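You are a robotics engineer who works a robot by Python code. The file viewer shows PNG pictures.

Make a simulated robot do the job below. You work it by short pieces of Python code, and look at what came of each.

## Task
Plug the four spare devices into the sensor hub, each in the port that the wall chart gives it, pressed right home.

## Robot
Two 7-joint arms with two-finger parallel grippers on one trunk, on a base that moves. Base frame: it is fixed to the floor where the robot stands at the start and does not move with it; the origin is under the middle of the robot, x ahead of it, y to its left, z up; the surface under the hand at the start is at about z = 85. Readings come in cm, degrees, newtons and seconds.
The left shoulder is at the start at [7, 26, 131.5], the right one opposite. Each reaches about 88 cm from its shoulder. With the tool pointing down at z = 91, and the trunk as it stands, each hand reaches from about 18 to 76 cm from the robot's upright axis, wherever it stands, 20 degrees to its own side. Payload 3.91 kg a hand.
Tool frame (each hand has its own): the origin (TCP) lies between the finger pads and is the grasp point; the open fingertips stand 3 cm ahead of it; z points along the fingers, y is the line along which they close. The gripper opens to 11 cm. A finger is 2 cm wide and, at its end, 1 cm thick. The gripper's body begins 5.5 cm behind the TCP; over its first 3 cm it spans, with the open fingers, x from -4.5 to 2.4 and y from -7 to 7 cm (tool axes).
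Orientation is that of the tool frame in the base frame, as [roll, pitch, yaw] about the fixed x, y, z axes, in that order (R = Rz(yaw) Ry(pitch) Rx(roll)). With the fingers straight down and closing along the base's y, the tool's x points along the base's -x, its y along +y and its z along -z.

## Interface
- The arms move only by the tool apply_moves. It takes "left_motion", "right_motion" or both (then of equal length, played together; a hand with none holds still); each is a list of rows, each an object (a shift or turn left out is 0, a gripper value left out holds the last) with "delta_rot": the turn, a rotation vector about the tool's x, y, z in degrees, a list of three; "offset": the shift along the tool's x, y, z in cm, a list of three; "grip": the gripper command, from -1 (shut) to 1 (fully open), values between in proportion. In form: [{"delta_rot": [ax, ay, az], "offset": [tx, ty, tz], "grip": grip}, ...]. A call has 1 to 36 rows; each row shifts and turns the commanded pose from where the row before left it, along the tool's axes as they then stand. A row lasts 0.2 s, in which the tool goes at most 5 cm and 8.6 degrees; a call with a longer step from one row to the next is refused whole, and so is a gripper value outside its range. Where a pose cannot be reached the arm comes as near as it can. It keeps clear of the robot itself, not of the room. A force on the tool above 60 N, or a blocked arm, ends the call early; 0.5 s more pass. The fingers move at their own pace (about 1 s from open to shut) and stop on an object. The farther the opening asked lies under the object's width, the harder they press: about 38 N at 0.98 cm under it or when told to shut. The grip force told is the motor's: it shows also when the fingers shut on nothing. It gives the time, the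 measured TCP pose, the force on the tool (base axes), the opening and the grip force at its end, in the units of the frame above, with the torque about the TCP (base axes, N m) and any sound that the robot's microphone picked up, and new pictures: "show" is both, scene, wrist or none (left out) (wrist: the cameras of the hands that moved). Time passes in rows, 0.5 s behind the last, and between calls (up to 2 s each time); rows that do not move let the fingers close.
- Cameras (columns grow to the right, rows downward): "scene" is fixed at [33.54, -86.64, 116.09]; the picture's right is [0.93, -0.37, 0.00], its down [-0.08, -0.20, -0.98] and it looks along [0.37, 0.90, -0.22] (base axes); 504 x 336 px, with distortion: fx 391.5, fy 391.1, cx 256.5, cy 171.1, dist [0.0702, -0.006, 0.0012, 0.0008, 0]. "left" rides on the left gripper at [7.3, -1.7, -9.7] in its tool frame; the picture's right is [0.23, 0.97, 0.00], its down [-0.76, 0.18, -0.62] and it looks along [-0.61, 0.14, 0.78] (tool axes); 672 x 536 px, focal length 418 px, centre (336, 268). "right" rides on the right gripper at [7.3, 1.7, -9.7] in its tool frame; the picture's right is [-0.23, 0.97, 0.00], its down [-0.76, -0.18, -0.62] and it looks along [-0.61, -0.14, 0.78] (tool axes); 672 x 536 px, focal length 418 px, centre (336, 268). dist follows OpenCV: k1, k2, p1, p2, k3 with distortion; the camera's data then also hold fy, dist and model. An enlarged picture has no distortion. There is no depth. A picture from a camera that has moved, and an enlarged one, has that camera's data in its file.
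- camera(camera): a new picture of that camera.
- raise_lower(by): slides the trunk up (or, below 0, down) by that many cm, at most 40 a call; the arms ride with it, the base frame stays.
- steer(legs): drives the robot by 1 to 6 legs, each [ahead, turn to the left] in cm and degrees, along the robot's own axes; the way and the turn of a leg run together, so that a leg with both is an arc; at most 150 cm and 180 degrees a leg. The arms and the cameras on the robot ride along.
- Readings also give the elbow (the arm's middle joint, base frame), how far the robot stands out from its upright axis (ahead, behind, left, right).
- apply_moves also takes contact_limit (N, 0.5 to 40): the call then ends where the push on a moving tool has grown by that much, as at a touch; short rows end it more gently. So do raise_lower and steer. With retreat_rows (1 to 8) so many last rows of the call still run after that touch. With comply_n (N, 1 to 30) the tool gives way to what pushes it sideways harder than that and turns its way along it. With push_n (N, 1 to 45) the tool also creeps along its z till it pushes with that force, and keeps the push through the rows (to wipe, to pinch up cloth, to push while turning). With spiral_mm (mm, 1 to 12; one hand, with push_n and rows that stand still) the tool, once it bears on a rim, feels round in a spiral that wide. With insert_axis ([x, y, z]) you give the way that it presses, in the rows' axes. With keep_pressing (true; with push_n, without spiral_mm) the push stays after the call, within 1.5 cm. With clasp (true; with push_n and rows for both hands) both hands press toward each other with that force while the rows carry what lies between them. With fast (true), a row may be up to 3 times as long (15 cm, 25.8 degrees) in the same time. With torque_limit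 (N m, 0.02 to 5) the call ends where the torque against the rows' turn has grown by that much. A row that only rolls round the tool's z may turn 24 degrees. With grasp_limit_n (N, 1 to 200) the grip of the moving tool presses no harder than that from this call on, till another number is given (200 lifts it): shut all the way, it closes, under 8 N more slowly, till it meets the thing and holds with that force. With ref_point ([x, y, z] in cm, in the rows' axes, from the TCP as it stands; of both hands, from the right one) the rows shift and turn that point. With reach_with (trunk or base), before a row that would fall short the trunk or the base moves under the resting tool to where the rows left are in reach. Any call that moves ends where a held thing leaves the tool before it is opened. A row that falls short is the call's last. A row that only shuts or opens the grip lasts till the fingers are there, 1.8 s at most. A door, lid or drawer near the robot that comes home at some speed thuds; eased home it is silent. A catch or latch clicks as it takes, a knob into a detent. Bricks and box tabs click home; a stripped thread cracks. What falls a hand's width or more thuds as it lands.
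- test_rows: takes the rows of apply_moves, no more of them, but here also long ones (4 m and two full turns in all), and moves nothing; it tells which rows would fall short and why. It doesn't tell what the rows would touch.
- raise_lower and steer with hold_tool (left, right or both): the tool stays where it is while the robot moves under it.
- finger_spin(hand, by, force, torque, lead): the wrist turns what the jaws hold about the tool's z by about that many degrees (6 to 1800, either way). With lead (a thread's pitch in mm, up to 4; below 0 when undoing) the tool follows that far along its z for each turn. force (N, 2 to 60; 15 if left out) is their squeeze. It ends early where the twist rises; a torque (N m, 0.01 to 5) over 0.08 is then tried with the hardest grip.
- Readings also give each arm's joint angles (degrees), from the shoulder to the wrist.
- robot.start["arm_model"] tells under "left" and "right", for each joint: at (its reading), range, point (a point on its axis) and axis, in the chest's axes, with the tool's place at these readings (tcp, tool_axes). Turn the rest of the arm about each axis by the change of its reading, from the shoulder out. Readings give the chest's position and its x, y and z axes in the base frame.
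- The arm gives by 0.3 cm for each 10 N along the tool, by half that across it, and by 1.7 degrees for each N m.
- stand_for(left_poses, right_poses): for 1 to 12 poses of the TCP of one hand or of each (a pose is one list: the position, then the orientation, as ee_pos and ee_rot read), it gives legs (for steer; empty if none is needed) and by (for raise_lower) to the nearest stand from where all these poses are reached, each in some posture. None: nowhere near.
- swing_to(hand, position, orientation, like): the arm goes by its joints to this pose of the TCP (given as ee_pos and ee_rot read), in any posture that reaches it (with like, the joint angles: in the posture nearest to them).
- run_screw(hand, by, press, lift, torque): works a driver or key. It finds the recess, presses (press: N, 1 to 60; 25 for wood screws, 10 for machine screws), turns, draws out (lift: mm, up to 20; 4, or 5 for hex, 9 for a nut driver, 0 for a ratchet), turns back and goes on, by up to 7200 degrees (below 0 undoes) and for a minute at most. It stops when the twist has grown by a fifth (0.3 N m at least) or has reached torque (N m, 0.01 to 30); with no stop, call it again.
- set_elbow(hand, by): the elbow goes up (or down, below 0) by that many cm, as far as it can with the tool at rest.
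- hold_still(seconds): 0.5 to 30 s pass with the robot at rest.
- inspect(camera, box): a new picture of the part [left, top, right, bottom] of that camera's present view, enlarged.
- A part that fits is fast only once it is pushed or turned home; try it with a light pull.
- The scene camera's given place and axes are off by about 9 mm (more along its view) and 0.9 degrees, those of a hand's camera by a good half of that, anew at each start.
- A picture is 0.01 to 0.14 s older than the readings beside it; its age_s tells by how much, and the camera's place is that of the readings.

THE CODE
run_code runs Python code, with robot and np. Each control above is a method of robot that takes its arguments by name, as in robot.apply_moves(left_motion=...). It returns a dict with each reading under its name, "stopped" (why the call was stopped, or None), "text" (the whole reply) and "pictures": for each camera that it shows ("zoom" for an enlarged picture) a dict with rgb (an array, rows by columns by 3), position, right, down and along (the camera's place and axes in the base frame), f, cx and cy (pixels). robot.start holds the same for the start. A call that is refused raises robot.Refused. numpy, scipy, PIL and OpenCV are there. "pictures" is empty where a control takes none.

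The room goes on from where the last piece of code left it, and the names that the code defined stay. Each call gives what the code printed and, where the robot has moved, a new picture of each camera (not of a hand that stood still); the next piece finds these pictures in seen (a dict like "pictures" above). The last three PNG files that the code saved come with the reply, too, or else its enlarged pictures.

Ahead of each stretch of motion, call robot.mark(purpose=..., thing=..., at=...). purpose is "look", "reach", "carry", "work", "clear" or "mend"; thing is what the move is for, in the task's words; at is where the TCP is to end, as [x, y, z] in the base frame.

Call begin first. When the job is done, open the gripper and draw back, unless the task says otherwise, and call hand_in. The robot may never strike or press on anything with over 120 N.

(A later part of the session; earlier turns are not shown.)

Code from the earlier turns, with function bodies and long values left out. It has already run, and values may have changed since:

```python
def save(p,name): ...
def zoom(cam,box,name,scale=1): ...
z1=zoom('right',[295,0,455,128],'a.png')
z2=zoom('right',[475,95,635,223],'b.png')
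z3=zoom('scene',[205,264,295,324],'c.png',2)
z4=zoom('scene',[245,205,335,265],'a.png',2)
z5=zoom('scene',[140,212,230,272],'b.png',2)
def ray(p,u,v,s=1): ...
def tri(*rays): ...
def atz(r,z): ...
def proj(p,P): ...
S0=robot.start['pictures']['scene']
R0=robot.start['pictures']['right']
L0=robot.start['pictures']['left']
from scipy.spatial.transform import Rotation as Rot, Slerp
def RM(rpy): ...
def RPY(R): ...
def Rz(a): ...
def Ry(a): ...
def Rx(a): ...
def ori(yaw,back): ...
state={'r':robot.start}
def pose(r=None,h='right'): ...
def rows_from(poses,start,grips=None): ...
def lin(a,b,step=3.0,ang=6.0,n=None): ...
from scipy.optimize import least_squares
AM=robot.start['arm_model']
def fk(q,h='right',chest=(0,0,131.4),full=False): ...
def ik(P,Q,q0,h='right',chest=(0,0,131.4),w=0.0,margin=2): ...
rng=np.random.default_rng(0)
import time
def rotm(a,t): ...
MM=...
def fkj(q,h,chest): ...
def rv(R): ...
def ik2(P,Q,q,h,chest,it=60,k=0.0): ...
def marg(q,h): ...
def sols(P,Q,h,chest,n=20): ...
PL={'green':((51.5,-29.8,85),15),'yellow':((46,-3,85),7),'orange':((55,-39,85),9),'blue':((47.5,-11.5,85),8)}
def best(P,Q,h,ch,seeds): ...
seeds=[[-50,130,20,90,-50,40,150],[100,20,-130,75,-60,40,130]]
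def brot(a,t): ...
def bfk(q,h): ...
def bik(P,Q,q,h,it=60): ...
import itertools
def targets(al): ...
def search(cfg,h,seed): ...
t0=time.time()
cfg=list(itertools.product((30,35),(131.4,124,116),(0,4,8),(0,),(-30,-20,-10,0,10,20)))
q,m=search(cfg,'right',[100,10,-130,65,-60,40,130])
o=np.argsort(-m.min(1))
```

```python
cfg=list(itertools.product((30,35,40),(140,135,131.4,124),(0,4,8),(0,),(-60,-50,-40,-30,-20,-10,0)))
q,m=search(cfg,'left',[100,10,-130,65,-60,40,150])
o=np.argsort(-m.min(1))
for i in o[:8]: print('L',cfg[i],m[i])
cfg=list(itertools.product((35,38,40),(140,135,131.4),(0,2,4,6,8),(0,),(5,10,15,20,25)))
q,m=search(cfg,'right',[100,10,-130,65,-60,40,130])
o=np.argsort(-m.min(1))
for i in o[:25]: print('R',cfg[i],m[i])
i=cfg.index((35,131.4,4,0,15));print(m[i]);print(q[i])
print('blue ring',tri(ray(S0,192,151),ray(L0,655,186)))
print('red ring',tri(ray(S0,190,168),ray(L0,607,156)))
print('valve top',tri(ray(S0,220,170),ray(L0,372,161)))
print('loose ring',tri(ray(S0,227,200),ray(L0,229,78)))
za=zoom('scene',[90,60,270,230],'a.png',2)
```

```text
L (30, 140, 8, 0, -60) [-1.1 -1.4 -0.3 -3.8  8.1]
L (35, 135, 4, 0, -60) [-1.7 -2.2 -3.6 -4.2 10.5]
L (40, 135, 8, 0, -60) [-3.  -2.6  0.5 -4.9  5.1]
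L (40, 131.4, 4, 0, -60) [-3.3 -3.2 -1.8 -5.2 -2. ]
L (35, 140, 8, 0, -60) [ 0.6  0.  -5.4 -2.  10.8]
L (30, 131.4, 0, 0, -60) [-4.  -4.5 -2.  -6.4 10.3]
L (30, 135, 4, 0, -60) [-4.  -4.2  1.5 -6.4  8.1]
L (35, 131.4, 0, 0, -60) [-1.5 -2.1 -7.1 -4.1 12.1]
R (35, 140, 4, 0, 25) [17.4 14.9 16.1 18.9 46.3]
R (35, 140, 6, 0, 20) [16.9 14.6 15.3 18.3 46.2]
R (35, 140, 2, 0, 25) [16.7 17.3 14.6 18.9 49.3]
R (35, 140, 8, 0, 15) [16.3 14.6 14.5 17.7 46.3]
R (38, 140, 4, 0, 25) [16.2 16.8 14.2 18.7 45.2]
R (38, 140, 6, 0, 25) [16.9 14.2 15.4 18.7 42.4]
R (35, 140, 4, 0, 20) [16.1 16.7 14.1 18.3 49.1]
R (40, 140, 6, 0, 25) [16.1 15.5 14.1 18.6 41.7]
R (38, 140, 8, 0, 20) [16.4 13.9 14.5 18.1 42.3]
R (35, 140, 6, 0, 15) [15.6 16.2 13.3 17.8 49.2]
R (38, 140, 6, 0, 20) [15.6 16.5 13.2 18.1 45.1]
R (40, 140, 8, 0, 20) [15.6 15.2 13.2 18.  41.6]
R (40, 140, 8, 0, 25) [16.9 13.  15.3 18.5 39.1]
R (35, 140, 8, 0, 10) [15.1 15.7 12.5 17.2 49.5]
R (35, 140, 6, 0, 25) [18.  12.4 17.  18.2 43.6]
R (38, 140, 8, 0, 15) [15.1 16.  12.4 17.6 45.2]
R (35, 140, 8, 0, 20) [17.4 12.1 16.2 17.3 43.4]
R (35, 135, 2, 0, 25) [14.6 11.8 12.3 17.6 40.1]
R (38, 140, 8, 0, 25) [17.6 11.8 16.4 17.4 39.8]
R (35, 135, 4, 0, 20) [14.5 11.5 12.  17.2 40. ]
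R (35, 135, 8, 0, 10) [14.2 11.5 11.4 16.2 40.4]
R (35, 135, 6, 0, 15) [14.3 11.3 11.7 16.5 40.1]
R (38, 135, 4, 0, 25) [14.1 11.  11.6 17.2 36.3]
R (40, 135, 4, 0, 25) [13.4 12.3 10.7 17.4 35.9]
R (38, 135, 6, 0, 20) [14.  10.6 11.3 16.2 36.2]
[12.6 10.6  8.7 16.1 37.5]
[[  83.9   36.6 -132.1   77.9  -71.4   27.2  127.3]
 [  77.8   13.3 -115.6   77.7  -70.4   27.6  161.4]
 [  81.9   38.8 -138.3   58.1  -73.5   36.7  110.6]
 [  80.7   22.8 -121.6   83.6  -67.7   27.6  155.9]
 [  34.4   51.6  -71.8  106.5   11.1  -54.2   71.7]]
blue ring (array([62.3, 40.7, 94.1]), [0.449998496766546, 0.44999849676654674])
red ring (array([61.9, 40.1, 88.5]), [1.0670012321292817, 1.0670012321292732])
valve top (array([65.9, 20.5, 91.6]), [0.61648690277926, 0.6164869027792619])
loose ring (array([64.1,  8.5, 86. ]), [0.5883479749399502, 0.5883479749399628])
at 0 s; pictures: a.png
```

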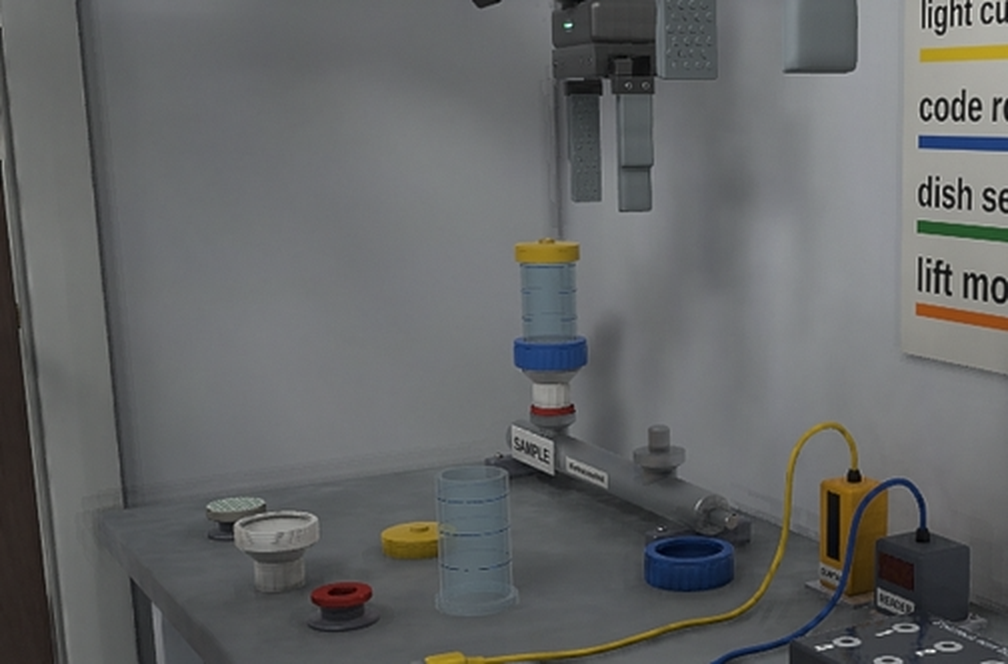

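```python
cfg=list(itertools.product((35,38,40),(140,137),(0,2,3),(0,),(15,18,21,24)))
q,m=search(cfg,'right',[100,10,-130,65,-60,40,130])
o=np.argsort(-m.min(1))
for i in o[:60]: print('R',cfg[i],m[i])
za=zoom('scene',[150,0,330,120],'a.png',2)
print(za['f'],za['cx'],za['cy'])
p,R=pose(robot.start,'left')
for t in [(0,0,0),(0,-5.5,3),(0,5.5,3),(7.3,-1.7,-9.7),(0,0,-5.5)]: print(t,proj(za,p+R@np.array(t))*2)
p,R=pose(robot.start,'right')
for t in [(0,0,0),(0,-5.5,3),(0,5.5,3)]: print(t,proj(za,p+R@np.array(t))*2)
zb=zoom('right',[90,220,250,348],'b.png')
zc=zoom('right',[485,150,645,278],'c.png')
```

```text
R (35, 140, 3, 0, 24) [16.8 16.7 15.2 18.8 48.3]
R (35, 140, 2, 0, 24) [16.4 17.2 13.1 18.8 49.8]
R (35, 137, 3, 0, 24) [15.6 13.1 13.6 18.  42.7]
R (35, 137, 2, 0, 24) [15.3 14.5 13.  18.1 44.2]
R (35, 137, 3, 0, 21) [15.  14.6 12.5 17.8 44.4]
R (35, 140, 3, 0, 21) [16.  17.  12.5 18.4 50. ]
R (35, 137, 2, 0, 21) [14.6 16.  11.8 17.8 46. ]
R (38, 137, 3, 0, 24) [14.4 15.1 11.5 17.9 41.8]
R (35, 137, 3, 0, 18) [14.4 16.  11.2 17.5 46.3]
R (38, 137, 2, 0, 24) [13.9 16.5  9.5 17.8 43.4]
R (35, 137, 0, 0, 24) [14.5 16.7  9.3 18.  47.4]
R (40, 137, 3, 0, 24) [13.5 16.4  8.6 17.7 41.4]
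R (38, 140, 3, 0, 24) [15.4 17.3  8.3 18.5 47.3]
R (38, 137, 3, 0, 21) [13.6 16.3  7.5 17.5 43.6]
R (35, 137, 2, 0, 18) [13.9 16.3  6.7 17.4 48. ]
R (35, 140, 2, 0, 21) [15.6 17.2  6.2 18.3 51.6]
R (35, 137, 3, 0, 15) [13.6 16.1  5.7 17.2 48.4]
R (35, 140, 3, 0, 18) [15.1 16.9  5.2 18.  51.9]
R (38, 137, 2, 0, 21) [13.1 16.5  2.2 17.4 45.3]
R (40, 137, 2, 0, 24) [12.9 16.7  1.4 17.5 43. ]
R (38, 137, 3, 0, 18) [12.8 16.3  1.3 17.1 45.6]
R (40, 137, 3, 0, 21) [12.6 16.4  0.9 17.3 43.3]
R (38, 140, 2, 0, 24) [14.9 17.4  0.7 18.4 48.8]
R (35, 137, 0, 0, 21) [13.7 16.7  0.5 17.6 49.3]
R (38, 140, 3, 0, 21) [14.5 17.1  0.  18.  49.1]
R (35, 140, 0, 0, 24) [15.5 17.6 -0.3 18.5 53. ]
R (40, 140, 3, 0, 24) [14.4 17.4 -0.7 18.2 46.7]
R (35, 137, 2, 0, 15) [13.  16.2 -1.4 17.  50.1]
R (35, 140, 2, 0, 18) [14.6 17.  -1.9 17.8 53.6]
R (35, 140, 3, 0, 15) [14.1 16.7 -3.2 17.4 54. ]
R (38, 137, 0, 0, 24) [12.8 16.9 -3.9 17.5 46.7]
R (38, 137, 2, 0, 18) [12.1 16.4 -5.3 16.9 47.3]
R (38, 140, 2, 0, 21) [13.8 17.2 -5.5 17.8 50.7]
R (40, 137, 2, 0, 21) [11.9 16.6 -5.7 17.  45. ]
R (40, 140, 2, 0, 24) [13.7 17.5 -5.9 18.  48.3]
R (35, 140, 0, 0, 21) [14.5 17.4 -6.2 18.  55. ]
R (35, 137, 0, 0, 18) [12.7 16.6 -6.3 17.  51.5]
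R (38, 137, 3, 0, 15) [11.7 16.1 -6.4 16.6 47.8]
R (38, 140, 3, 0, 18) [13.3 16.9 -6.5 17.4 51.1]
R (40, 137, 3, 0, 18) [11.5 16.3 -6.5 16.7 45.4]
R (40, 140, 3, 0, 21) [13.2 17.1 -6.7 17.6 48.6]
R (35, 140, 2, 0, 15) [13.5 16.8 -8.4 17.2 55.8]
R (38, 140, 0, 0, 24) [13.7 17.6 -9.1 17.9 52.1]
R (38, 137, 0, 0, 21) [11.8 16.7 -9.7 16.9 48.7]
R (40, 137, 0, 0, 24) [ 11.5  16.9 -10.1  17.   46.5]
R (38, 140, 2, 0, 18) [ 12.6  16.9 -11.   17.1  52.8]
R (40, 140, 2, 0, 21) [ 12.4  17.1 -11.1  17.3  50.3]
R (35, 140, 0, 0, 18) [ 13.3  17.1 -11.5  17.3  57.1]
R (38, 137, 2, 0, 15) [  9.6  16.1 -11.5  16.2  49.6]
R (40, 137, 2, 0, 18) [ 10.3  16.3 -11.6  16.4  47.1]
R (40, 140, 3, 0, 18) [ 11.8  16.8 -12.1  16.8  50.6]
R (35, 137, 0, 0, 15) [ 11.5  16.3 -12.2  16.4  53.8]
R (38, 140, 3, 0, 15) [ 11.9  16.6 -12.2  16.6  53.2]
R (40, 137, 3, 0, 15) [  8.7  16.  -12.6  16.   47.6]
R (38, 140, 0, 0, 21) [ 12.3  17.2 -13.8  17.2  54.2]
R (40, 140, 0, 0, 24) [ 12.1  17.4 -13.8  17.3  51.7]
R (38, 137, 0, 0, 18) [  9.5  16.3 -14.8  16.2  51. ]
R (40, 137, 0, 0, 21) [  9.2  16.5 -15.   16.3  48.5]
R (40, 140, 2, 0, 18) [  9.3  16.7 -15.8  16.4  52.4]
R (38, 140, 2, 0, 15) [  9.3  16.5 -16.   16.2  55. ]
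1097.0 297.7 474.3
(0, 0, 0) [323.2 537.3]
(0, -5.5, 3) [356.7 608.2]
(0, 5.5, 3) [296.1 594.8]
(7.3, -1.7, -9.7) [167.9 319.4]
(0, 0, -5.5) [320.  418.1]
(0, 0, 0) [491.5 285.6]
(0, -5.5, 3) [581.6 417.9]
(0, 5.5, 3) [420.6 425.5]
at 0 s; pictures: a.png, b.png, c.png
```

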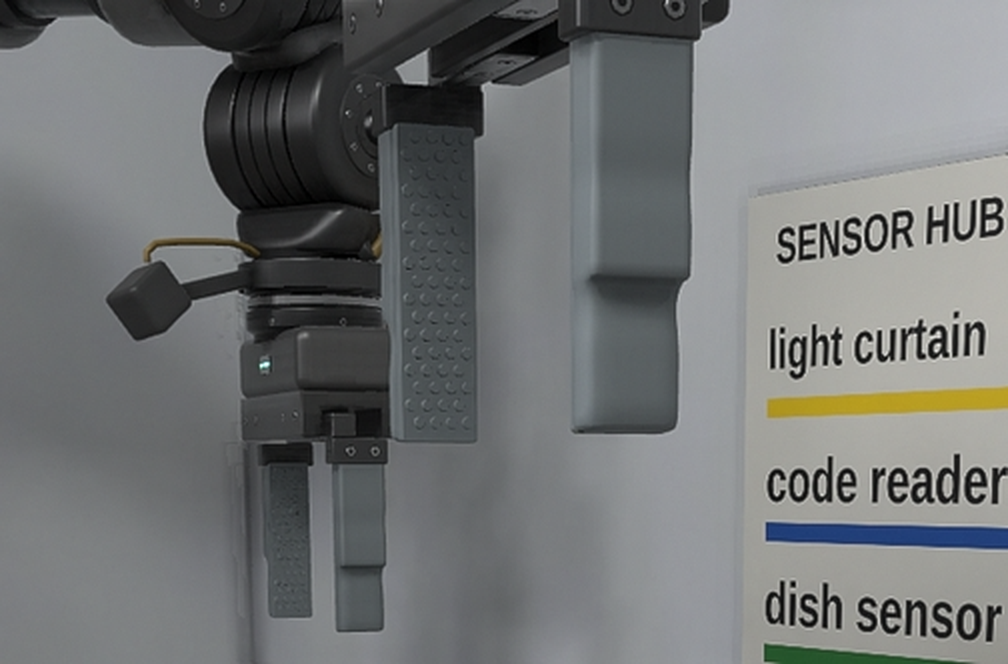

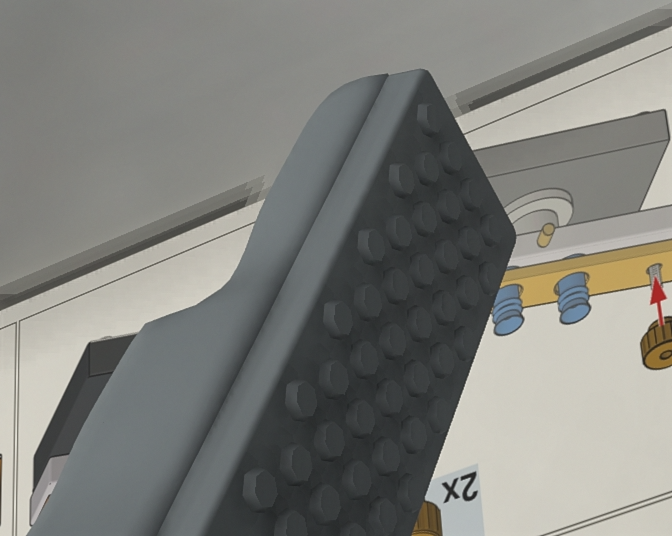

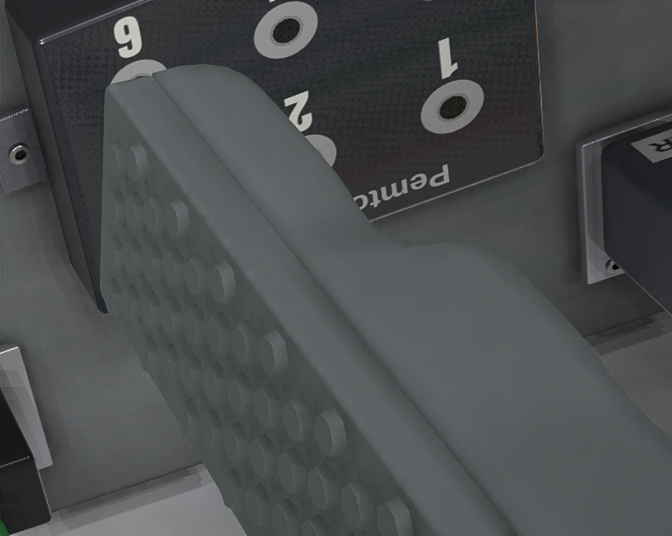

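```python
def keep(r):
    state['r']=r
    print({k:r[k] for k in ('stopped','time','right_ee_pos','right_ee_rot','right_force','right_torque','right_width','right_finger_force','right_joint angles','chest position') if k in r})
    return r
views=[dict(r=robot.start,z=[z1,z2,zb,zc])]
robot.mark(purpose='reach',thing='dish sensor plug (green)',at=[62.7,-17.9,119.8])
r=keep(robot.steer(legs=[[2.0,20]])); print(r['text'])
```

```text
{'stopped': "stopped in leg 1: the robot was blocked (the scanner: something stands in an arm's way); the commanded pose is now the measured one", 'time': 4.4, 'right_ee_pos': [59.28, -25.1, 119.76], 'right_ee_rot': [179.9, 0.0, -166.9], 'right_force': [0.7, -0.2, -0.3], 'right_torque': [0.0, -0.01, 0.01], 'right_width': 11.0, 'right_finger_force': 0.0, 'right_joint angles': [-36.9, 146.7, 25.4, 105.5, -51.5, 33.3, 148.8], 'chest position': [1.44, 0.21, 131.39]}
time: 4.4
left_ee_pos: [57.12, 30.01, 112.34]
left_ee_rot: [180.0, 0.0, -166.8]
left_force: [-0.9, 0.4, 0.2]
left_torque: [0.0, 0.0, 0.02]
left_width: 11.02
left_finger_force: 0.0
left_joint angles: [104.7, 14.0, -105.2, 71.5, -83.6, 17.2, 146.5]
left_elbow: [36.54, 41.62, 140.24]
right_ee_pos: [59.28, -25.1, 119.76]
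right_ee_rot: [179.9, 0.0, -166.9]
right_force: [0.7, -0.2, -0.3]
right_torque: [0.0, -0.01, 0.01]
right_width: 11.0
right_finger_force: 0.0
right_joint angles: [-36.9, 146.7, 25.4, 105.5, -51.5, 33.3, 148.8]
right_elbow: [39.62, -37.82, 155.64]
trunk travel left (down, up): [-82.5, 11.5]
robot x, y, heading: [1.61, 0.68, 13.2]
stands out: [66.5, 28.4, 40.1, 53.8]
chest position: [1.44, 0.21, 131.39]
chest axes: [[0.9737, 0.2279, -0.0002], [-0.2279, 0.9737, 0.0001], [0.0002, -0.0001, 1.0]]
stops so far: 1
stopped in leg 1: the robot was blocked (the scanner: something stands in an arm's way); the commanded pose is now the measured one
at 4 s; pictures: scene, right, left
```

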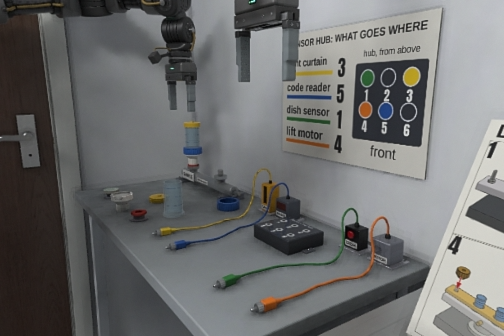

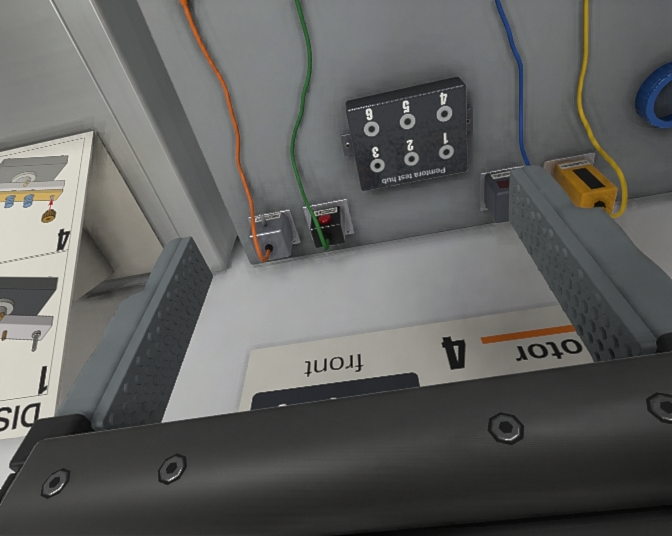

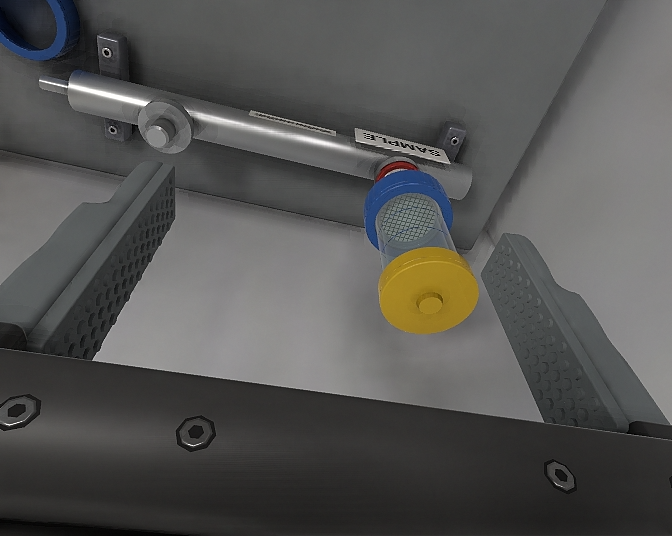

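```python
import cv2
def zz(cam,box):
    return robot.inspect(camera=cam,box=[int(b) for b in box])['pictures']['zoom']
v2a=zoom('right',[335,70,485,190],'a.png')
v2s=zoom('scene',[245,205,335,265],'b.png',2)
v2b=zoom('right',[230,165,380,285],'c.png')
views.append(dict(r=state['r'],z=[v2a,v2b]))
def rings(p,thr=None,amin=150):
    g=np.asarray(p['rgb']).astype(np.float32).mean(2); g=cv2.GaussianBlur(g,(0,0),0.8)
    G=cv2.resize(g,None,fx=4,fy=4,interpolation=cv2.INTER_CUBIC)
    out=[]
    for t in ([thr] if thr else range(70,150,5)):
        cs,hi=cv2.findContours((G>t).astype(np.uint8),cv2.RETR_CCOMP,cv2.CHAIN_APPROX_NONE)
        for c,h in zip(cs,hi[0]):
            if h[3]<0 and h[2]>=0 and len(c)>40 and cv2.contourArea(c)>amin*16:
                e=cv2.fitEllipse(c);A=np.pi*e[1][0]*e[1][1]/4
                (cx,cy),(a,b),th=e; d=(c[:,0]-[cx,cy])@np.array([[np.cos(np.radians(th)),-np.sin(np.radians(th))],[np.sin(np.radians(th)),np.cos(np.radians(th))]])
                res=np.std(np.hypot(d[:,0]/(a/2),d[:,1]/(b/2)))
                if res<0.03: out.append(((cx+.5)/4-.5,(cy+.5)/4-.5,a/4,b/4))
    cl=[]
    for o in out:
        for c in cl:
            if np.hypot(c[0][0]-o[0],c[0][1]-o[1])<6: c.append(o);break
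        else: cl.append([o])
    return [np.median(c,0) for c in cl]
np.set_printoptions(precision=2)
for n,p in [('z2',z2),('v2a',v2a),('z4',z4),('v2s',v2s)]:
    print(n);
    for c in rings(p): print('  ',c)
p,R=pose();print(R.T@(v2a['position']-p),R.T@v2a['along'])
```

```text
z2
   [493.68 336.48  45.48  68.17]
   [327.21 259.79  49.38  69.01]
   [480.71 200.23  49.74  72.94]
v2a
   [397.15 460.77  17.66  19.93]
   [190.57 426.12  58.66  64.49]
   [342.53 396.17  58.56  66.54]
   [497.75 365.52  57.95  69.01]
   [164.1  262.89  65.3   69.04]
   [324.77 229.32  64.63  71.91]
   [489.07 194.96  63.82  74.96]
z4
   [255.04 165.27  16.01  43.57]
   [341.52 142.14  14.87  42.11]
   [191.88 135.17  14.55  41.59]
   [276.96 113.75  13.86  40.41]
   [132.83 107.25  13.33  40.47]
   [216.6   87.31  12.77  38.32]
v2s
   [255.07 165.27  16.05  43.66]
   [341.54 142.12  15.05  42.41]
   [191.88 135.16  14.64  41.85]
   [276.98 113.71  14.03  40.61]
   [132.9  107.25  13.29  40.26]
   [216.71  87.28  12.79  38.38]
[ 7.25  1.72 -9.84] [-0.61 -0.14  0.78]
at 4 s; pictures: a.png, b.png, c.png
```

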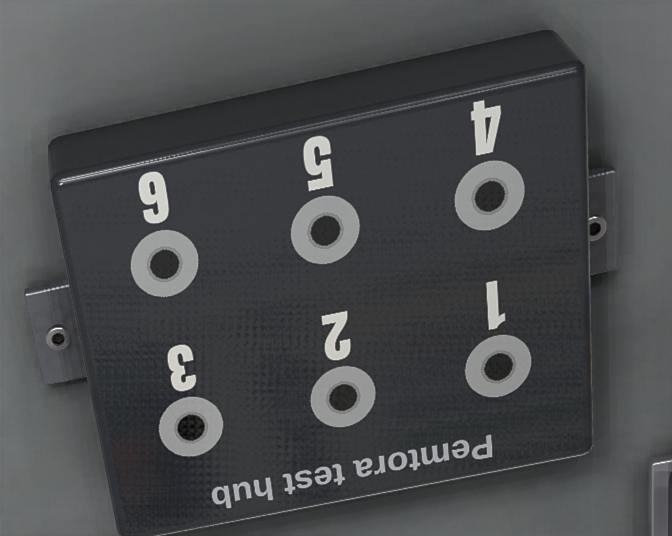

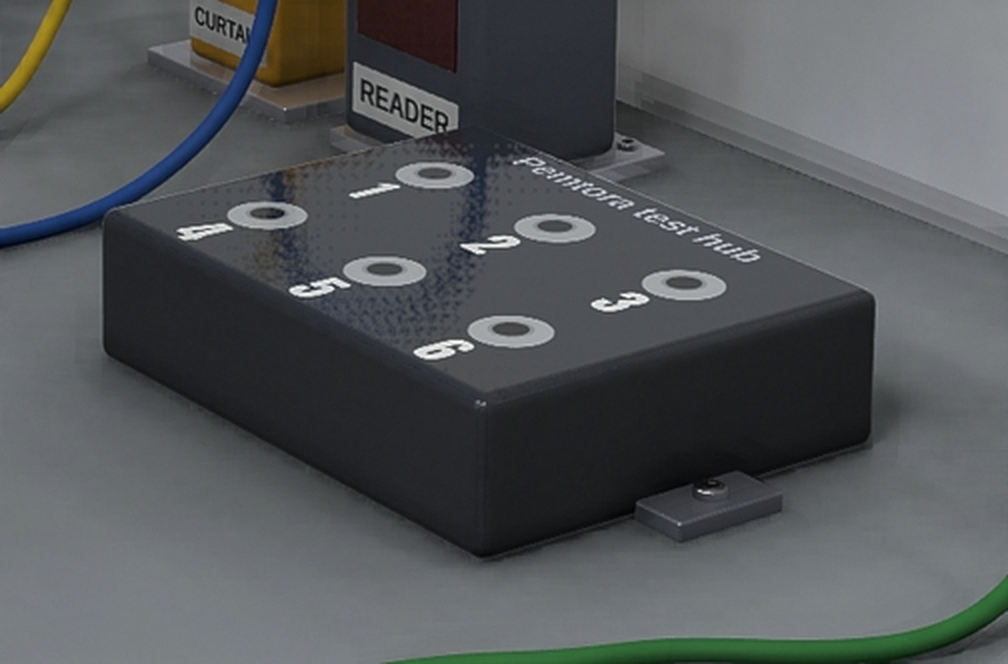

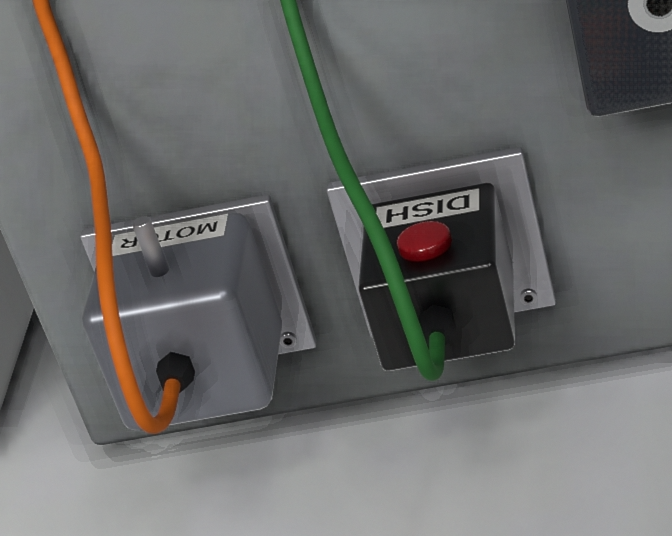

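```python
MP=np.array([7.3,1.7,-9.7])
def camR(p): 
    M=np.array([p['right'],p['down'],p['along']]).T; U,_,V=np.linalg.svd(M); return U@V
MR=(RM(robot.start['right_ee_rot']).T@camR(R0)+RM(views[1]['r']['right_ee_rot']).T@camR(v2a))/2
U,_,V=np.linalg.svd(MR);MR=U@V;print(MR)
def toolpose(r,pic):
    p,R=pose(r); R2=camR(pic)@MR.T; Rm=R@Rot.from_rotvec(Rot.from_matrix(R.T@R2).as_rotvec()/2).as_matrix()
    return (p+np.array(pic['position'])-Rm@MP)/2,Rm
VP=[toolpose(robot.start,z2),toolpose(views[1]['r'],v2a)]
OBS=[] # (view or 's', name, xn, yn, sigma_rad)
def add(v,name,p,u,w,s=1,sig=1.5):
    u=(u+.5)/s-.5;w=(w+.5)/s-.5
    OBS.append((v,name,(u+PX-p['cx'])/p['f'],(w+PX-p['cy'])/p['f'],sig/p['f']))
PX=0.0
for n,c in zip((1,5,4),rings(z2)): add(0,f'p{n}',z2,c[0],c[1],sig=1)
for n,c in zip((3,2,1,6,5,4),rings(v2a)[1:]): add(1,f'p{n}',v2a,c[0],c[1],sig=1)
for n,c in zip((6,3,5,2,4,1),rings(z4)): add('s',f'p{n}',z4,c[0],c[1],sig=1)
add(0,'screw',z2,60,384);add(1,'screw',v2a,58,338);add('s','screw',z4,709,485,2)
add(0,'otip',z1,113,225,sig=3);add('s','otip',z3,509,511,2,2)
add(0,'oboot',z1,194,439,sig=3);add('s','oboot',z3,856,396,2,2)
add(0,'gboot',z1,555,210,sig=3);add('s','gboot',z3,397,136,2,2)
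add('s','gtip',z3,95,244,2,2);add('s','ytip',z5,140,241,2,2);add('s','yboot',z5,398,194,2,2);add('s','btip',z5,290,394,2,2);add('s','bboot',z5,564,336,2,2)
TOOLOBS=[((1,-5.5,3),zb,428,66),((-1,-5.5,3),zb,518,238),((1,5.5,3),zc,104,87),((-1,5.5,3),zc,99,298)]
SCT=[] # scene observations of tool points: (view, toolpoint, pic,u,v,scale)
za0=za
SCT+= [(0,(0,5.5,3),za0,434,442,2)]
SP,SR=np.array(S0['position']),camR(S0)
ONTABLE=['otip','oboot','gboot','gtip','ytip','yboot','btip','bboot']
def rvm(v): return Rot.from_rotvec(v,degrees=True).as_matrix()
INIT={'screw':(70.4,-23.3,84.1),'otip':(52,-39,84.4),'oboot':(57,-38.5,84.4),'gboot':(54,-29,84.4),'gtip':(49,-30.5,84.4),'ytip':(42.5,-4,84.4),'yboot':(47.6,-3.4,84.4),'btip':(44,-12.5,84.4),'bboot':(49,-11.8,84.4)}
def ports(h):
    x,y,z,yaw,sx,sy=h;B=Rz(yaw)
    return {f'p{k+1}':np.array([x,y,z])+B@np.array([sx/2*(1 if k<3 else -1),sy*(1-k%3),0]) for k in range(6)}
EXTRA=[]
def BA(verbose=True):
    global CAL
    names=sorted({o[1] for o in OBS if not(o[1][0]=='p' and len(o[1])==2)});nv=len(VP)
    x0=np.r_[np.zeros(12),[68.9,-16.8,86.5,12,4,3.8],84.4,np.zeros(6*nv),np.ravel([INIT[n] for n in names])]
    def unpack(x):
        C=dict(mp=MP+x[0:3],mr=MR@rvm(x[3:6]),sp=SP+x[6:9],sr=SR@rvm(x[9:12]),hub=x[12:18],zp=x[18])
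        C['vp']=[(VP[i][0]+x[19+6*i:22+6*i],VP[i][1]@rvm(x[22+6*i:25+6*i])) for i in range(nv)]
        P=ports(x[12:18]);P.update({n:x[19+6*nv+3*i:22+6*nv+3*i] for i,n in enumerate(names)});C['P']=P;return C
    def f(x):
        C=unpack(x);P=C['P'];res=[x[0:3]/0.3,x[3:6]/0.35,x[6:9]/0.6,x[9:12]/0.55]
        for i in range(nv): res+=[x[19+6*i:22+6*i]/0.07,x[22+6*i:25+6*i]/0.07]
        for v,n,a,b,s in OBS:
            if v=='s': q=C['sr'].T@(P[n]-C['sp'])
            else: p,R=C['vp'][v]; q=C['mr'].T@(R.T@(P[n]-p)-C['mp'])
            res.append((q[:2]/q[2]-[a,b])/s)
        for t,p,u,w in TOOLOBS:
            q=C['mr'].T@(np.array(t)-C['mp']);res.append((q[:2]/q[2]-[(u-p['cx'])/p['f'],(w-p['cy'])/p['f']])*q[2]/0.06)
        for v,t,p,u,w,s in SCT:
            pp,R=C['vp'][v];q=C['sr'].T@(pp+R@np.array(t)-C['sp']);res.append((q[:2]/q[2]-[(u/s-p['cx'])/p['f'],(w/s-p['cy'])/p['f']])*q[2]/0.08)
        res.append(np.array([(P[n][2]-C['zp'])/0.05 for n in ONTABLE]))
        for e in EXTRA: res.append(np.atleast_1d(e(C)))
        return np.concatenate(res)
    s=least_squares(f,x0,loss='soft_l1',f_scale=2.0);CAL=unpack(s.x)
    sd=np.sqrt(np.diag(np.linalg.pinv(s.jac.T@s.jac)))
    if verbose:
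        print('cost',round(s.cost,1),'n',len(s.fun),'max',np.abs(s.fun).max().round(1),np.abs(s.fun).argmax())
        print('handeye',s.x[:6],'scene',s.x[6:12]);print('hub',s.x[12:18],'sd',sd[12:18],'zp',s.x[18].round(2),sd[18].round(2))
        for n,v in CAL['P'].items(): print(n,v,end='; ')
        print()
    return s
s=BA()
```

```text
[[-0.23 -0.76 -0.61]
 [ 0.97 -0.18 -0.14]
 [-0.   -0.62  0.78]]
cost 6.7 n 100 max 2.3 0
handeye [ 0.69 -0.27  0.27 -0.02 -0.05 -0.06] scene [-0.59  0.38 -0.03  0.4   0.3   0.24]
hub [ 67.65 -17.93  87.58  12.11   4.02   3.62] sd [0.2  0.17 0.28 0.25 0.03 0.03] zp 85.31 0.29
p1 [ 68.86 -13.96  87.58]; p2 [ 69.62 -17.51  87.58]; p3 [ 70.38 -21.05  87.58]; p4 [ 64.93 -14.81  87.58]; p5 [ 65.69 -18.35  87.58]; p6 [ 66.45 -21.89  87.58]; bboot [ 48.76 -12.54  85.31]; btip [ 43.71 -13.26  85.31]; gboot [ 53.08 -29.91  85.32]; gtip [ 48.1  -31.25  85.31]; oboot [ 56.18 -38.99  85.31]; otip [ 51.04 -39.73  85.31]; screw [ 69.2  -24.19  85.13]; yboot [47.37 -4.11 85.31]; ytip [42.29 -4.73 85.31];
at 4 s; pictures: none, as the robot has not moved
```

```python
def plugpose(k):
    P=CAL['P'];t=P[k+'tip'];b=P[k+'boot'];d=(b-t);d[2]=0;L=np.linalg.norm(d);d/=L
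    return t+d*L*0.60,np.degrees(np.arctan2(d[1],d[0])),L
for k,n in zip('gyob',('green','yellow','orange','blue')):
    c,ps,L=plugpose(k);PL[n]=(c,ps);print(n,c,ps,L)
cfg=list(itertools.product((32,35,38),(135,131.4,128,125),(1.5,),(0.3,),(13.2,)))
q,m=search(cfg,'right',[100,10,-130,65,-60,40,130])
for i in range(len(cfg)): print(cfg[i],m[i])
CH=np.array([1.5,0.3,131.4]);HB=Rz(13.2)
def ikw(P,Q,seed,ch=None):
    ch=CH if ch is None else ch
    q,m,pts=bik(np.array([HB.T@(P-ch)]),np.array([HB.T@Q]),np.array([seed]),'right');return q[0],m[0],pts[0]@HB.T+ch
c,ps=PL['green'];Rg=ori(ps,35);pg=c-Rg@np.array([-0.39,0,2.57])
for dz,al in((10,35),(15,28),(18,20)):
    print(dz,al,ikw(pg+[0,0,dz],ori(ps,al),[90,20,-130,65,-60,40,130])[:2])
q1=ikw(pg+[0,0,15],ori(ps,28),[90,20,-130,65,-60,40,130])[0];q0=np.array(state['r']['right_joint angles'])
qs=q0+(q1-q0)*np.linspace(0,1,11)[:,None];P,R,J,pts=bfk(qs,'right')
for a,b in zip(P,pts): print(HB@a+CH,HB@b[3]+CH)
```

```text
green [ 51.09 -30.44  85.31] 15.163640777904803 5.151818984808307
yellow [45.34 -4.36 85.31] 6.885067480416991 5.121134787519499
orange [ 54.13 -39.29  85.31] 8.232438429984988 5.191029111033706
blue [ 46.74 -12.83  85.31] 8.170287365869969 5.109150793393736
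(32, 135, 1.5, 0.3, 13.2) [13.49 15.71  9.15 17.1  49.58]
(32, 131.4, 1.5, 0.3, 13.2) [12.5  12.25  8.8  16.58 43.65]
(32, 128, 1.5, 0.3, 13.2) [10.17  9.33  8.45 15.65 38.69]
(32, 125, 1.5, 0.3, 13.2) [10.87  7.61  6.16 13.45 34.82]
(35, 135, 1.5, 0.3, 13.2) [11.79 15.92  1.13 16.62 48.92]
(35, 131.4, 1.5, 0.3, 13.2) [ 9.74 14.41  5.64 16.28 43.25]
(35, 128, 1.5, 0.3, 13.2) [ 8.77 11.4   4.68 15.88 38.57]
(35, 125, 1.5, 0.3, 13.2) [ 7.36  9.14  4.38 15.46 34.99]
(38, 135, 1.5, 0.3, 13.2) [  8.6   15.85 -10.35  15.85  48.6 ]
(38, 131.4, 1.5, 0.3, 13.2) [ 7.42 15.33 -3.25 15.73 43.22]
(38, 128, 1.5, 0.3, 13.2) [ 6.66 13.67  0.   15.5  38.85]
(38, 125, 1.5, 0.3, 13.2) [ 5.71 11.31  0.   15.22 35.56]
10 35 (array([ 100.32,   35.28, -139.85,   85.02,  -74.78,   36.12,  126.83]), np.float64(7.153172013041797))
15 28 (array([ 109.9 ,   40.89, -138.54,   96.17,  -74.2 ,   31.91,  132.78]), np.float64(8.46179345961363))
18 20 (array([ 116.67,   46.1 , -136.95,  104.83,  -73.1 ,   26.36,  137.78]), np.float64(10.051557680296952))
[ 59.51 -24.92 119.77] [ 39.81 -37.62 155.61]
[ 57.98 -38.06 122.31] [ 33.06 -45.59 155.81]
[ 53.48 -47.23 120.22] [ 27.05 -52.29 152.49]
[ 48.86 -51.03 114.36] [ 23.13 -57.12 146.47]
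[ 45.82 -49.51 107.12] [ 22.15 -59.73 139.21]
[ 44.55 -44.13 100.85] [ 24.27 -60.03 132.35]
[ 44.39 -37.2   96.85] [ 28.91 -58.22 127.46]
[ 44.78 -31.07  95.2 ] [ 34.95 -54.71 125.6 ]
[ 45.87 -27.52  95.47] [ 40.98 -50.04 127.23]
[ 48.28 -27.28  97.65] [ 45.61 -44.78 132.1 ]
[ 52.2  -30.14 102.64] [ 47.72 -39.41 139.42]
at 4 s; pictures: none, as the robot has not moved
```

```python
P=pg+[0,0,15];Q=ori(ps,28)
robot.mark(purpose='reach',thing='dish sensor plug (green)',at=[float(x) for x in pg])
try:
    r=keep(robot.swing_to(hand='right',position=[float(x) for x in P],orientation=[float(x) for x in RPY(Q)],like=[float(x) for x in q1]));print(r['text'])
except robot.Refused as e: print('refused',e)
```

```text
{'stopped': None, 'time': 10.0, 'right_ee_pos': [52.35, -30.21, 102.57], 'right_ee_rot': [-180.0, -28.0, -164.7], 'right_force': [-0.2, 0.2, 0.5], 'right_torque': [0.02, 0.02, -0.04], 'right_width': 11.0, 'right_finger_force': 0.1, 'right_joint angles': [109.6, 40.8, -137.7, 95.7, -75.1, 31.9, 132.3], 'chest position': [1.38, 0.04, 131.34]}
time: 10.0
left_ee_pos: [57.12, 30.02, 112.36]
left_ee_rot: [180.0, 0.0, -166.8]
left_force: [-0.1, 0.4, 0.0]
left_torque: [0.01, 0.01, -0.02]
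left_width: 11.02
left_finger_force: 0.1
left_joint angles: [105.0, 13.9, -105.2, 71.4, -83.8, 17.4, 146.5]
left_elbow: [36.11, 41.42, 140.21]
right_ee_pos: [52.35, -30.21, 102.57]
right_ee_rot: [-180.0, -28.0, -164.7]
right_force: [-0.2, 0.2, 0.5]
right_torque: [0.02, 0.02, -0.04]
right_width: 11.0
right_finger_force: 0.1
right_joint angles: [109.6, 40.8, -137.7, 95.7, -75.1, 31.9, 132.3]
right_elbow: [47.6, -39.65, 139.0]
trunk travel left (down, up): [-82.5, 11.5]
robot x, y, heading: [1.61, 0.68, 13.2]
stands out: [66.5, 28.4, 40.0, 57.6]
chest position: [1.38, 0.04, 131.34]
chest axes: [[0.9737, 0.228, -0.0001], [-0.228, 0.9737, 0.0002], [0.0002, -0.0001, 1.0]]
stops so far: 1
at 10 s; pictures: scene, right
```

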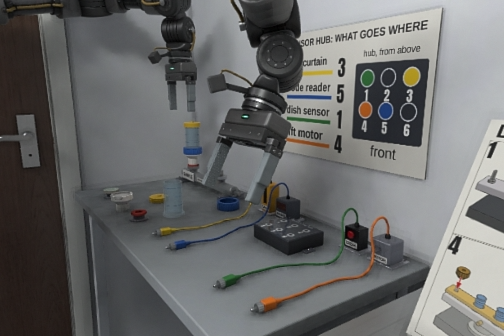

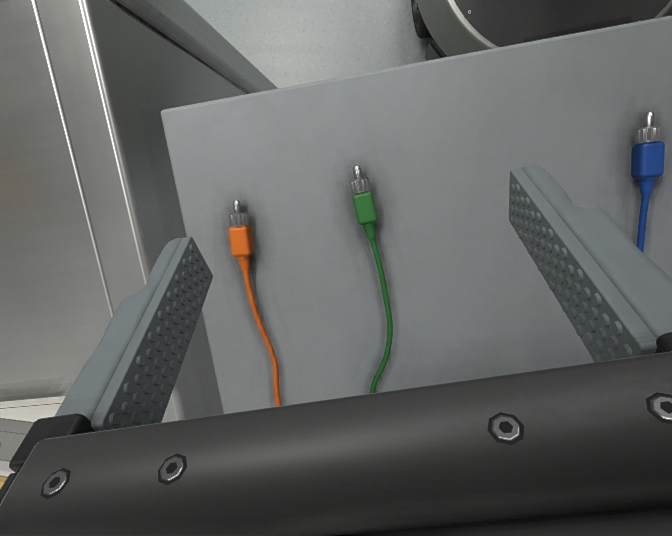

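```python
v3g=zoom('right',[306,155,418,245],'a.png')
v3o=zoom('right',[184,190,296,280],'b.png')
v3b=zoom('right',[560,105,672,195],'c.png')
VP.append(toolpose(state['r'],v3g))
def cproj(v,p,X):
    pp,R=CAL['vp'][v] if v<len(CAL['vp']) else VP[v];q=CAL['mr'].T@(R.T@(np.array(X)-pp)-CAL['mp']);return q[:2]/q[2]*p['f']+[p['cx'],p['cy']]
for n,p in (('g',v3g),('o',v3o),('b',v3b)): print(n,cproj(2,p,CAL['P'][n+'tip']),cproj(2,p,CAL['P'][n+'boot']),p['f'])
```

```text
g [307.88  65.76] [389.89 505.02] 2491.9
o [312.33  64.19] [362.97 486.95] 2491.9
b [545.88  39.01] [516.62 534.06] 2491.9
at 10 s; pictures: a.png, b.png, c.png
```

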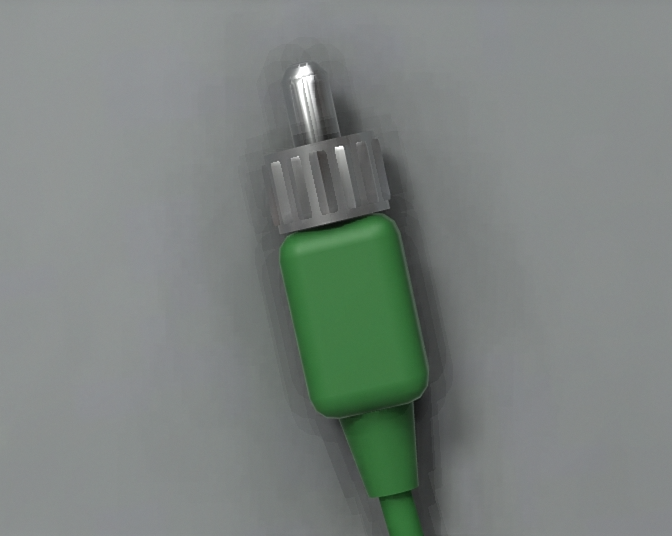

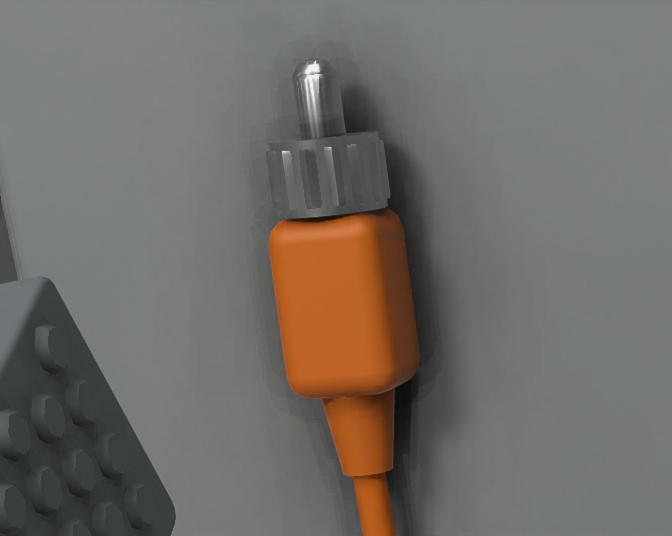

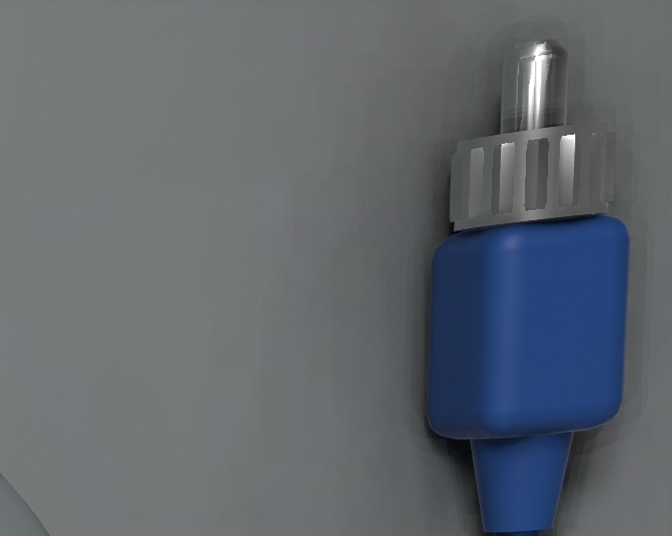

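```python
add(2,'gtip',v3g,304,62,sig=3);add(2,'gboot',v3g,394,492,sig=3)
add(2,'otip',v3o,314,59,sig=3);add(2,'oboot',v3o,368,472,sig=3)
add(2,'btip',v3b,539,40,sig=3);add(2,'bboot',v3b,518,529,sig=3)
SCT=SCT[:1]
v3s=zoom('scene',[190,150,280,210],'a.png',2)
s=BA()
for k,n in zip('gyob',('green','yellow','orange','blue')):
    c,ps,L=plugpose(k);PL[n]=(c,ps);print(n,c,ps,L)
def sproj(p,X):
    q=CAL['sr'].T@(np.array(X)-CAL['sp']);return q[:2]/q[2]*p['f']+[p['cx'],p['cy']]
pp,R=CAL['vp'][2]
for t in [(1,5.5,3),(-1,5.5,3),(1,-5.5,3),(-1,-5.5,3),(1,-6.5,3),(-1,-6.5,3)]: print(t,sproj(v3s,pp+R@np.array(t))*2)
```

```text
cost 9.9 n 118 max 2.3 0
handeye [ 0.69 -0.27  0.22  0.07 -0.07 -0.06] scene [-0.65  0.39 -0.11  0.41  0.31  0.32]
hub [ 67.6  -17.91  87.5   12.08   4.03   3.63] sd [0.15 0.15 0.23 0.23 0.03 0.02] zp 85.26 0.25
p1 [ 68.81 -13.94  87.5 ]; p2 [ 69.57 -17.49  87.5 ]; p3 [ 70.33 -21.04  87.5 ]; p4 [ 64.87 -14.78  87.5 ]; p5 [ 65.63 -18.33  87.5 ]; p6 [ 66.39 -21.88  87.5 ]; bboot [ 48.72 -12.46  85.26]; btip [ 43.7  -13.25  85.26]; gboot [ 52.97 -29.89  85.27]; gtip [ 48.06 -31.31  85.28]; oboot [ 56.06 -38.99  85.26]; otip [ 50.98 -39.76  85.26]; screw [ 69.14 -24.18  85.06]; yboot [47.33 -4.07 85.26]; ytip [42.25 -4.67 85.26]; 
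green [ 51.   -30.46  85.28] 16.14995699377226 5.110938605716971
yellow [45.3  -4.31 85.26] 6.713110665819616 5.119364215541351
orange [ 54.03 -39.3   85.26] 8.577607535906735 5.1343037307273045
blue [ 46.71 -12.78  85.26] 8.976570347756537 5.0847517599891345
(1, 5.5, 3) [165.22 368.8 ]
(-1, 5.5, 3) [269.2 411.5]
(1, -5.5, 3) [601.16 531.11]
(-1, -5.5, 3) [711.12 576.62]
(1, -6.5, 3) [647.51 548.36]
(-1, -6.5, 3) [757.95 594.12]
at 10 s; pictures: a.png
```

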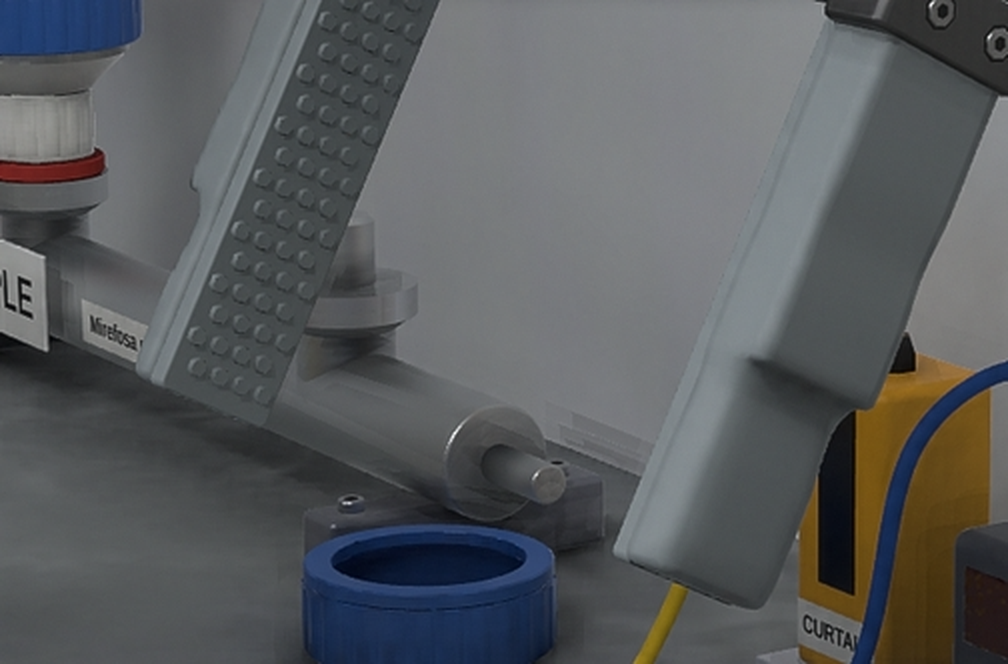

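```python
SCT=[(0,(0,5.5,3),za0,436,442,2),(2,(1,5.5,3),v3s,163,386,2),(2,(-1,5.5,3),v3s,268,428,2),(2,(1,-5.5,3),v3s,610,554,2)]
s=BA()
for k,n in zip('gyob',('green','yellow','orange','blue')):
    c,ps,L=plugpose(k);PL[n]=(c,ps);print(n,c,ps,L)
pp,R=CAL['vp'][2]
for t in [(1,5.5,3),(-1,5.5,3),(1,-5.5,3),(-1,-5.5,3)]: print(t,sproj(v3s,pp+R@np.array(t))*2)
for t,p,u,w in TOOLOBS:
    q=CAL['mr'].T@(np.array(t)-CAL['mp']);print(t,q[:2]/q[2]*p['f']+[p['cx'],p['cy']],u,w)
def sray(p,u,v,s=1):
    u=(u+.5)/s-.5;v=(v+.5)/s-.5;d=CAL['sr']@np.array([(u-p['cx'])/p['f'],(v-p['cy'])/p['f'],1]);return CAL['sp'],d/np.linalg.norm(d)
def hray(vp,p,u,v,s=1):
    u=(u+.5)/s-.5;v=(v+.5)/s-.5;pp,R=vp;d=R@CAL['mr']@np.array([(u-p['cx'])/p['f'],(v-p['cy'])/p['f'],1]);return pp+R@CAL['mp'],d/np.linalg.norm(d)
zp=CAL['zp']
for n,uv in dict(tip=(304,62),collar0=(324,143),collar1=(336,221),bodyend=(376,410),boot=(394,492),L=(292,320),R=(414,298),pinL=(287,110),pinR=(336,105)).items(): print(n,atz(hray(CAL['vp'][2],v3g,*uv),zp))
print('hub corner bottom',tri(sray(z4,484,556,2),hray(CAL['vp'][0],z2,48,231),hray(CAL['vp'][1],v2a,50,141)))
```

```text
cost 11.5 n 124 max 2.3 0
handeye [ 0.7  -0.27  0.2   0.06 -0.05  0.  ] scene [-0.6   1.05 -0.03  0.4   0.43  0.31]
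hub [ 67.48 -17.96  87.83  12.01   4.     3.6 ] sd [0.14 0.14 0.16 0.23 0.03 0.02] zp 85.66 0.14
p1 [ 68.68 -14.02  87.83]; p2 [ 69.43 -17.55  87.83]; p3 [ 70.18 -21.07  87.83]; p4 [ 64.77 -14.85  87.83]; p5 [ 65.52 -18.38  87.83]; p6 [ 66.27 -21.9   87.83]; bboot [ 48.74 -12.7   85.65]; btip [ 43.78 -13.47  85.66]; gboot [ 52.91 -29.89  85.66]; gtip [ 48.07 -31.29  85.67]; oboot [ 55.96 -38.89  85.65]; otip [ 50.94 -39.64  85.65]; screw [ 68.99 -24.2   85.41]; yboot [47.39 -4.37 85.66]; ytip [42.36 -4.96 85.66]; 
green [ 50.97 -30.45  85.67] 16.14852122784173 5.045166377118831
yellow [45.38 -4.61 85.66] 6.641095022374729 5.063068076757918
orange [ 53.95 -39.19  85.65] 8.510636918978783 5.074458611974255
blue [ 46.75 -13.01  85.66] 8.921543243750065 5.019022806269783
(1, 5.5, 3) [164.59 384.84]
(-1, 5.5, 3) [269.44 427.6 ]
(1, -5.5, 3) [606.86 551.56]
(-1, -5.5, 3) [717.69 597.07]
(1, -5.5, 3) [428.85  62.18] 428 66
(-1, -5.5, 3) [522.86 237.41] 518 238
(1, 5.5, 3) [100.37  84.33] 104 87
(-1, 5.5, 3) [ 94.93 300.45] 99 298
tip [ 48.08 -31.3   85.66]
collar0 [ 48.96 -31.01  85.66]
collar1 [ 49.83 -30.8   85.66]
bodyend [ 51.95 -30.17  85.66]
boot [ 52.89 -29.89  85.66]
L [ 50.99 -31.23  85.66]
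R [ 50.64 -29.84  85.66]
pinL [ 48.62 -31.46  85.66]
pinR [ 48.53 -30.9   85.66]
hub corner bottom (array([ 64.51, -24.42,  85.  ]), [0.015496115585346764, 0.05622507674482369, 0.04800730404844896])
at 10 s; pictures: none, as the robot has not moved
```

```python
def G(w): return 2*w/11-1
def grasp_pose(name,al,h=0.15,sh=0.35):
    k=name[0];t=CAL['P'][k+'tip'];c,ps,L=plugpose(k);d=Rz(ps)[:,0]
    corner=t+d*(2.93+sh);corner[2]=85.0+h;R=ori(ps,al)
    return corner-R@np.array([-1,0,3.]),R
def ease(a,b,n):
    S=Slerp([0,1],Rot.from_matrix([a[1],b[1]]));out=[]
    for k in range(1,n+1):
        s=k/n;s=0.5*s+0.5*(3*s*s-2*s**3);out.append((a[0]+(b[0]-a[0])*s,S(s).as_matrix()))
    return out
def go(poses,grip=None,start=None,test=True,**kw):
    gr=grip if isinstance(grip,list) else [grip]*len(poses)
    rows=rows_from(poses,start or pose(),gr)
    if test:
        t=robot.test_rows(right_motion=rows)['text']
        if 'fall short' in t and 'no row' not in t.lower(): print('TEST:',t);return None
    return keep(robot.apply_moves(right_motion=rows,**kw))
gp=grasp_pose('green',35);print(gp[0],RPY(gp[1]))
path=ease(pose(),(gp[0]+[0,0,2.2],gp[1]),7)
print(robot.test_rows(right_motion=rows_from(path+[gp],pose()))['text'])
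r=go(path,G(4.0))
v4=zoom('right',[270,130,440,266],'a.png')
v4s=zoom('scene',[190,245,280,305],'b.png',2)
```

```text
[ 52.08 -30.13  88.18] [ 180.    -35.   -163.85]
every row is in reach
{'stopped': None, 'time': 11.8, 'right_ee_pos': [52.0, -30.05, 90.62], 'right_ee_rot': [179.8, -35.0, -163.8], 'right_force': [0.9, -0.7, 0.5], 'right_torque': [-0.06, 0.04, 0.02], 'right_width': 3.97, 'right_finger_force': 0.1, 'right_joint angles': [89.8, 32.6, -138.2, 76.6, -71.0, 32.9, 124.6], 'chest position': [1.37, 0.14, 131.62]}
at 12 s; pictures: scene, right, a.png, b.png
```

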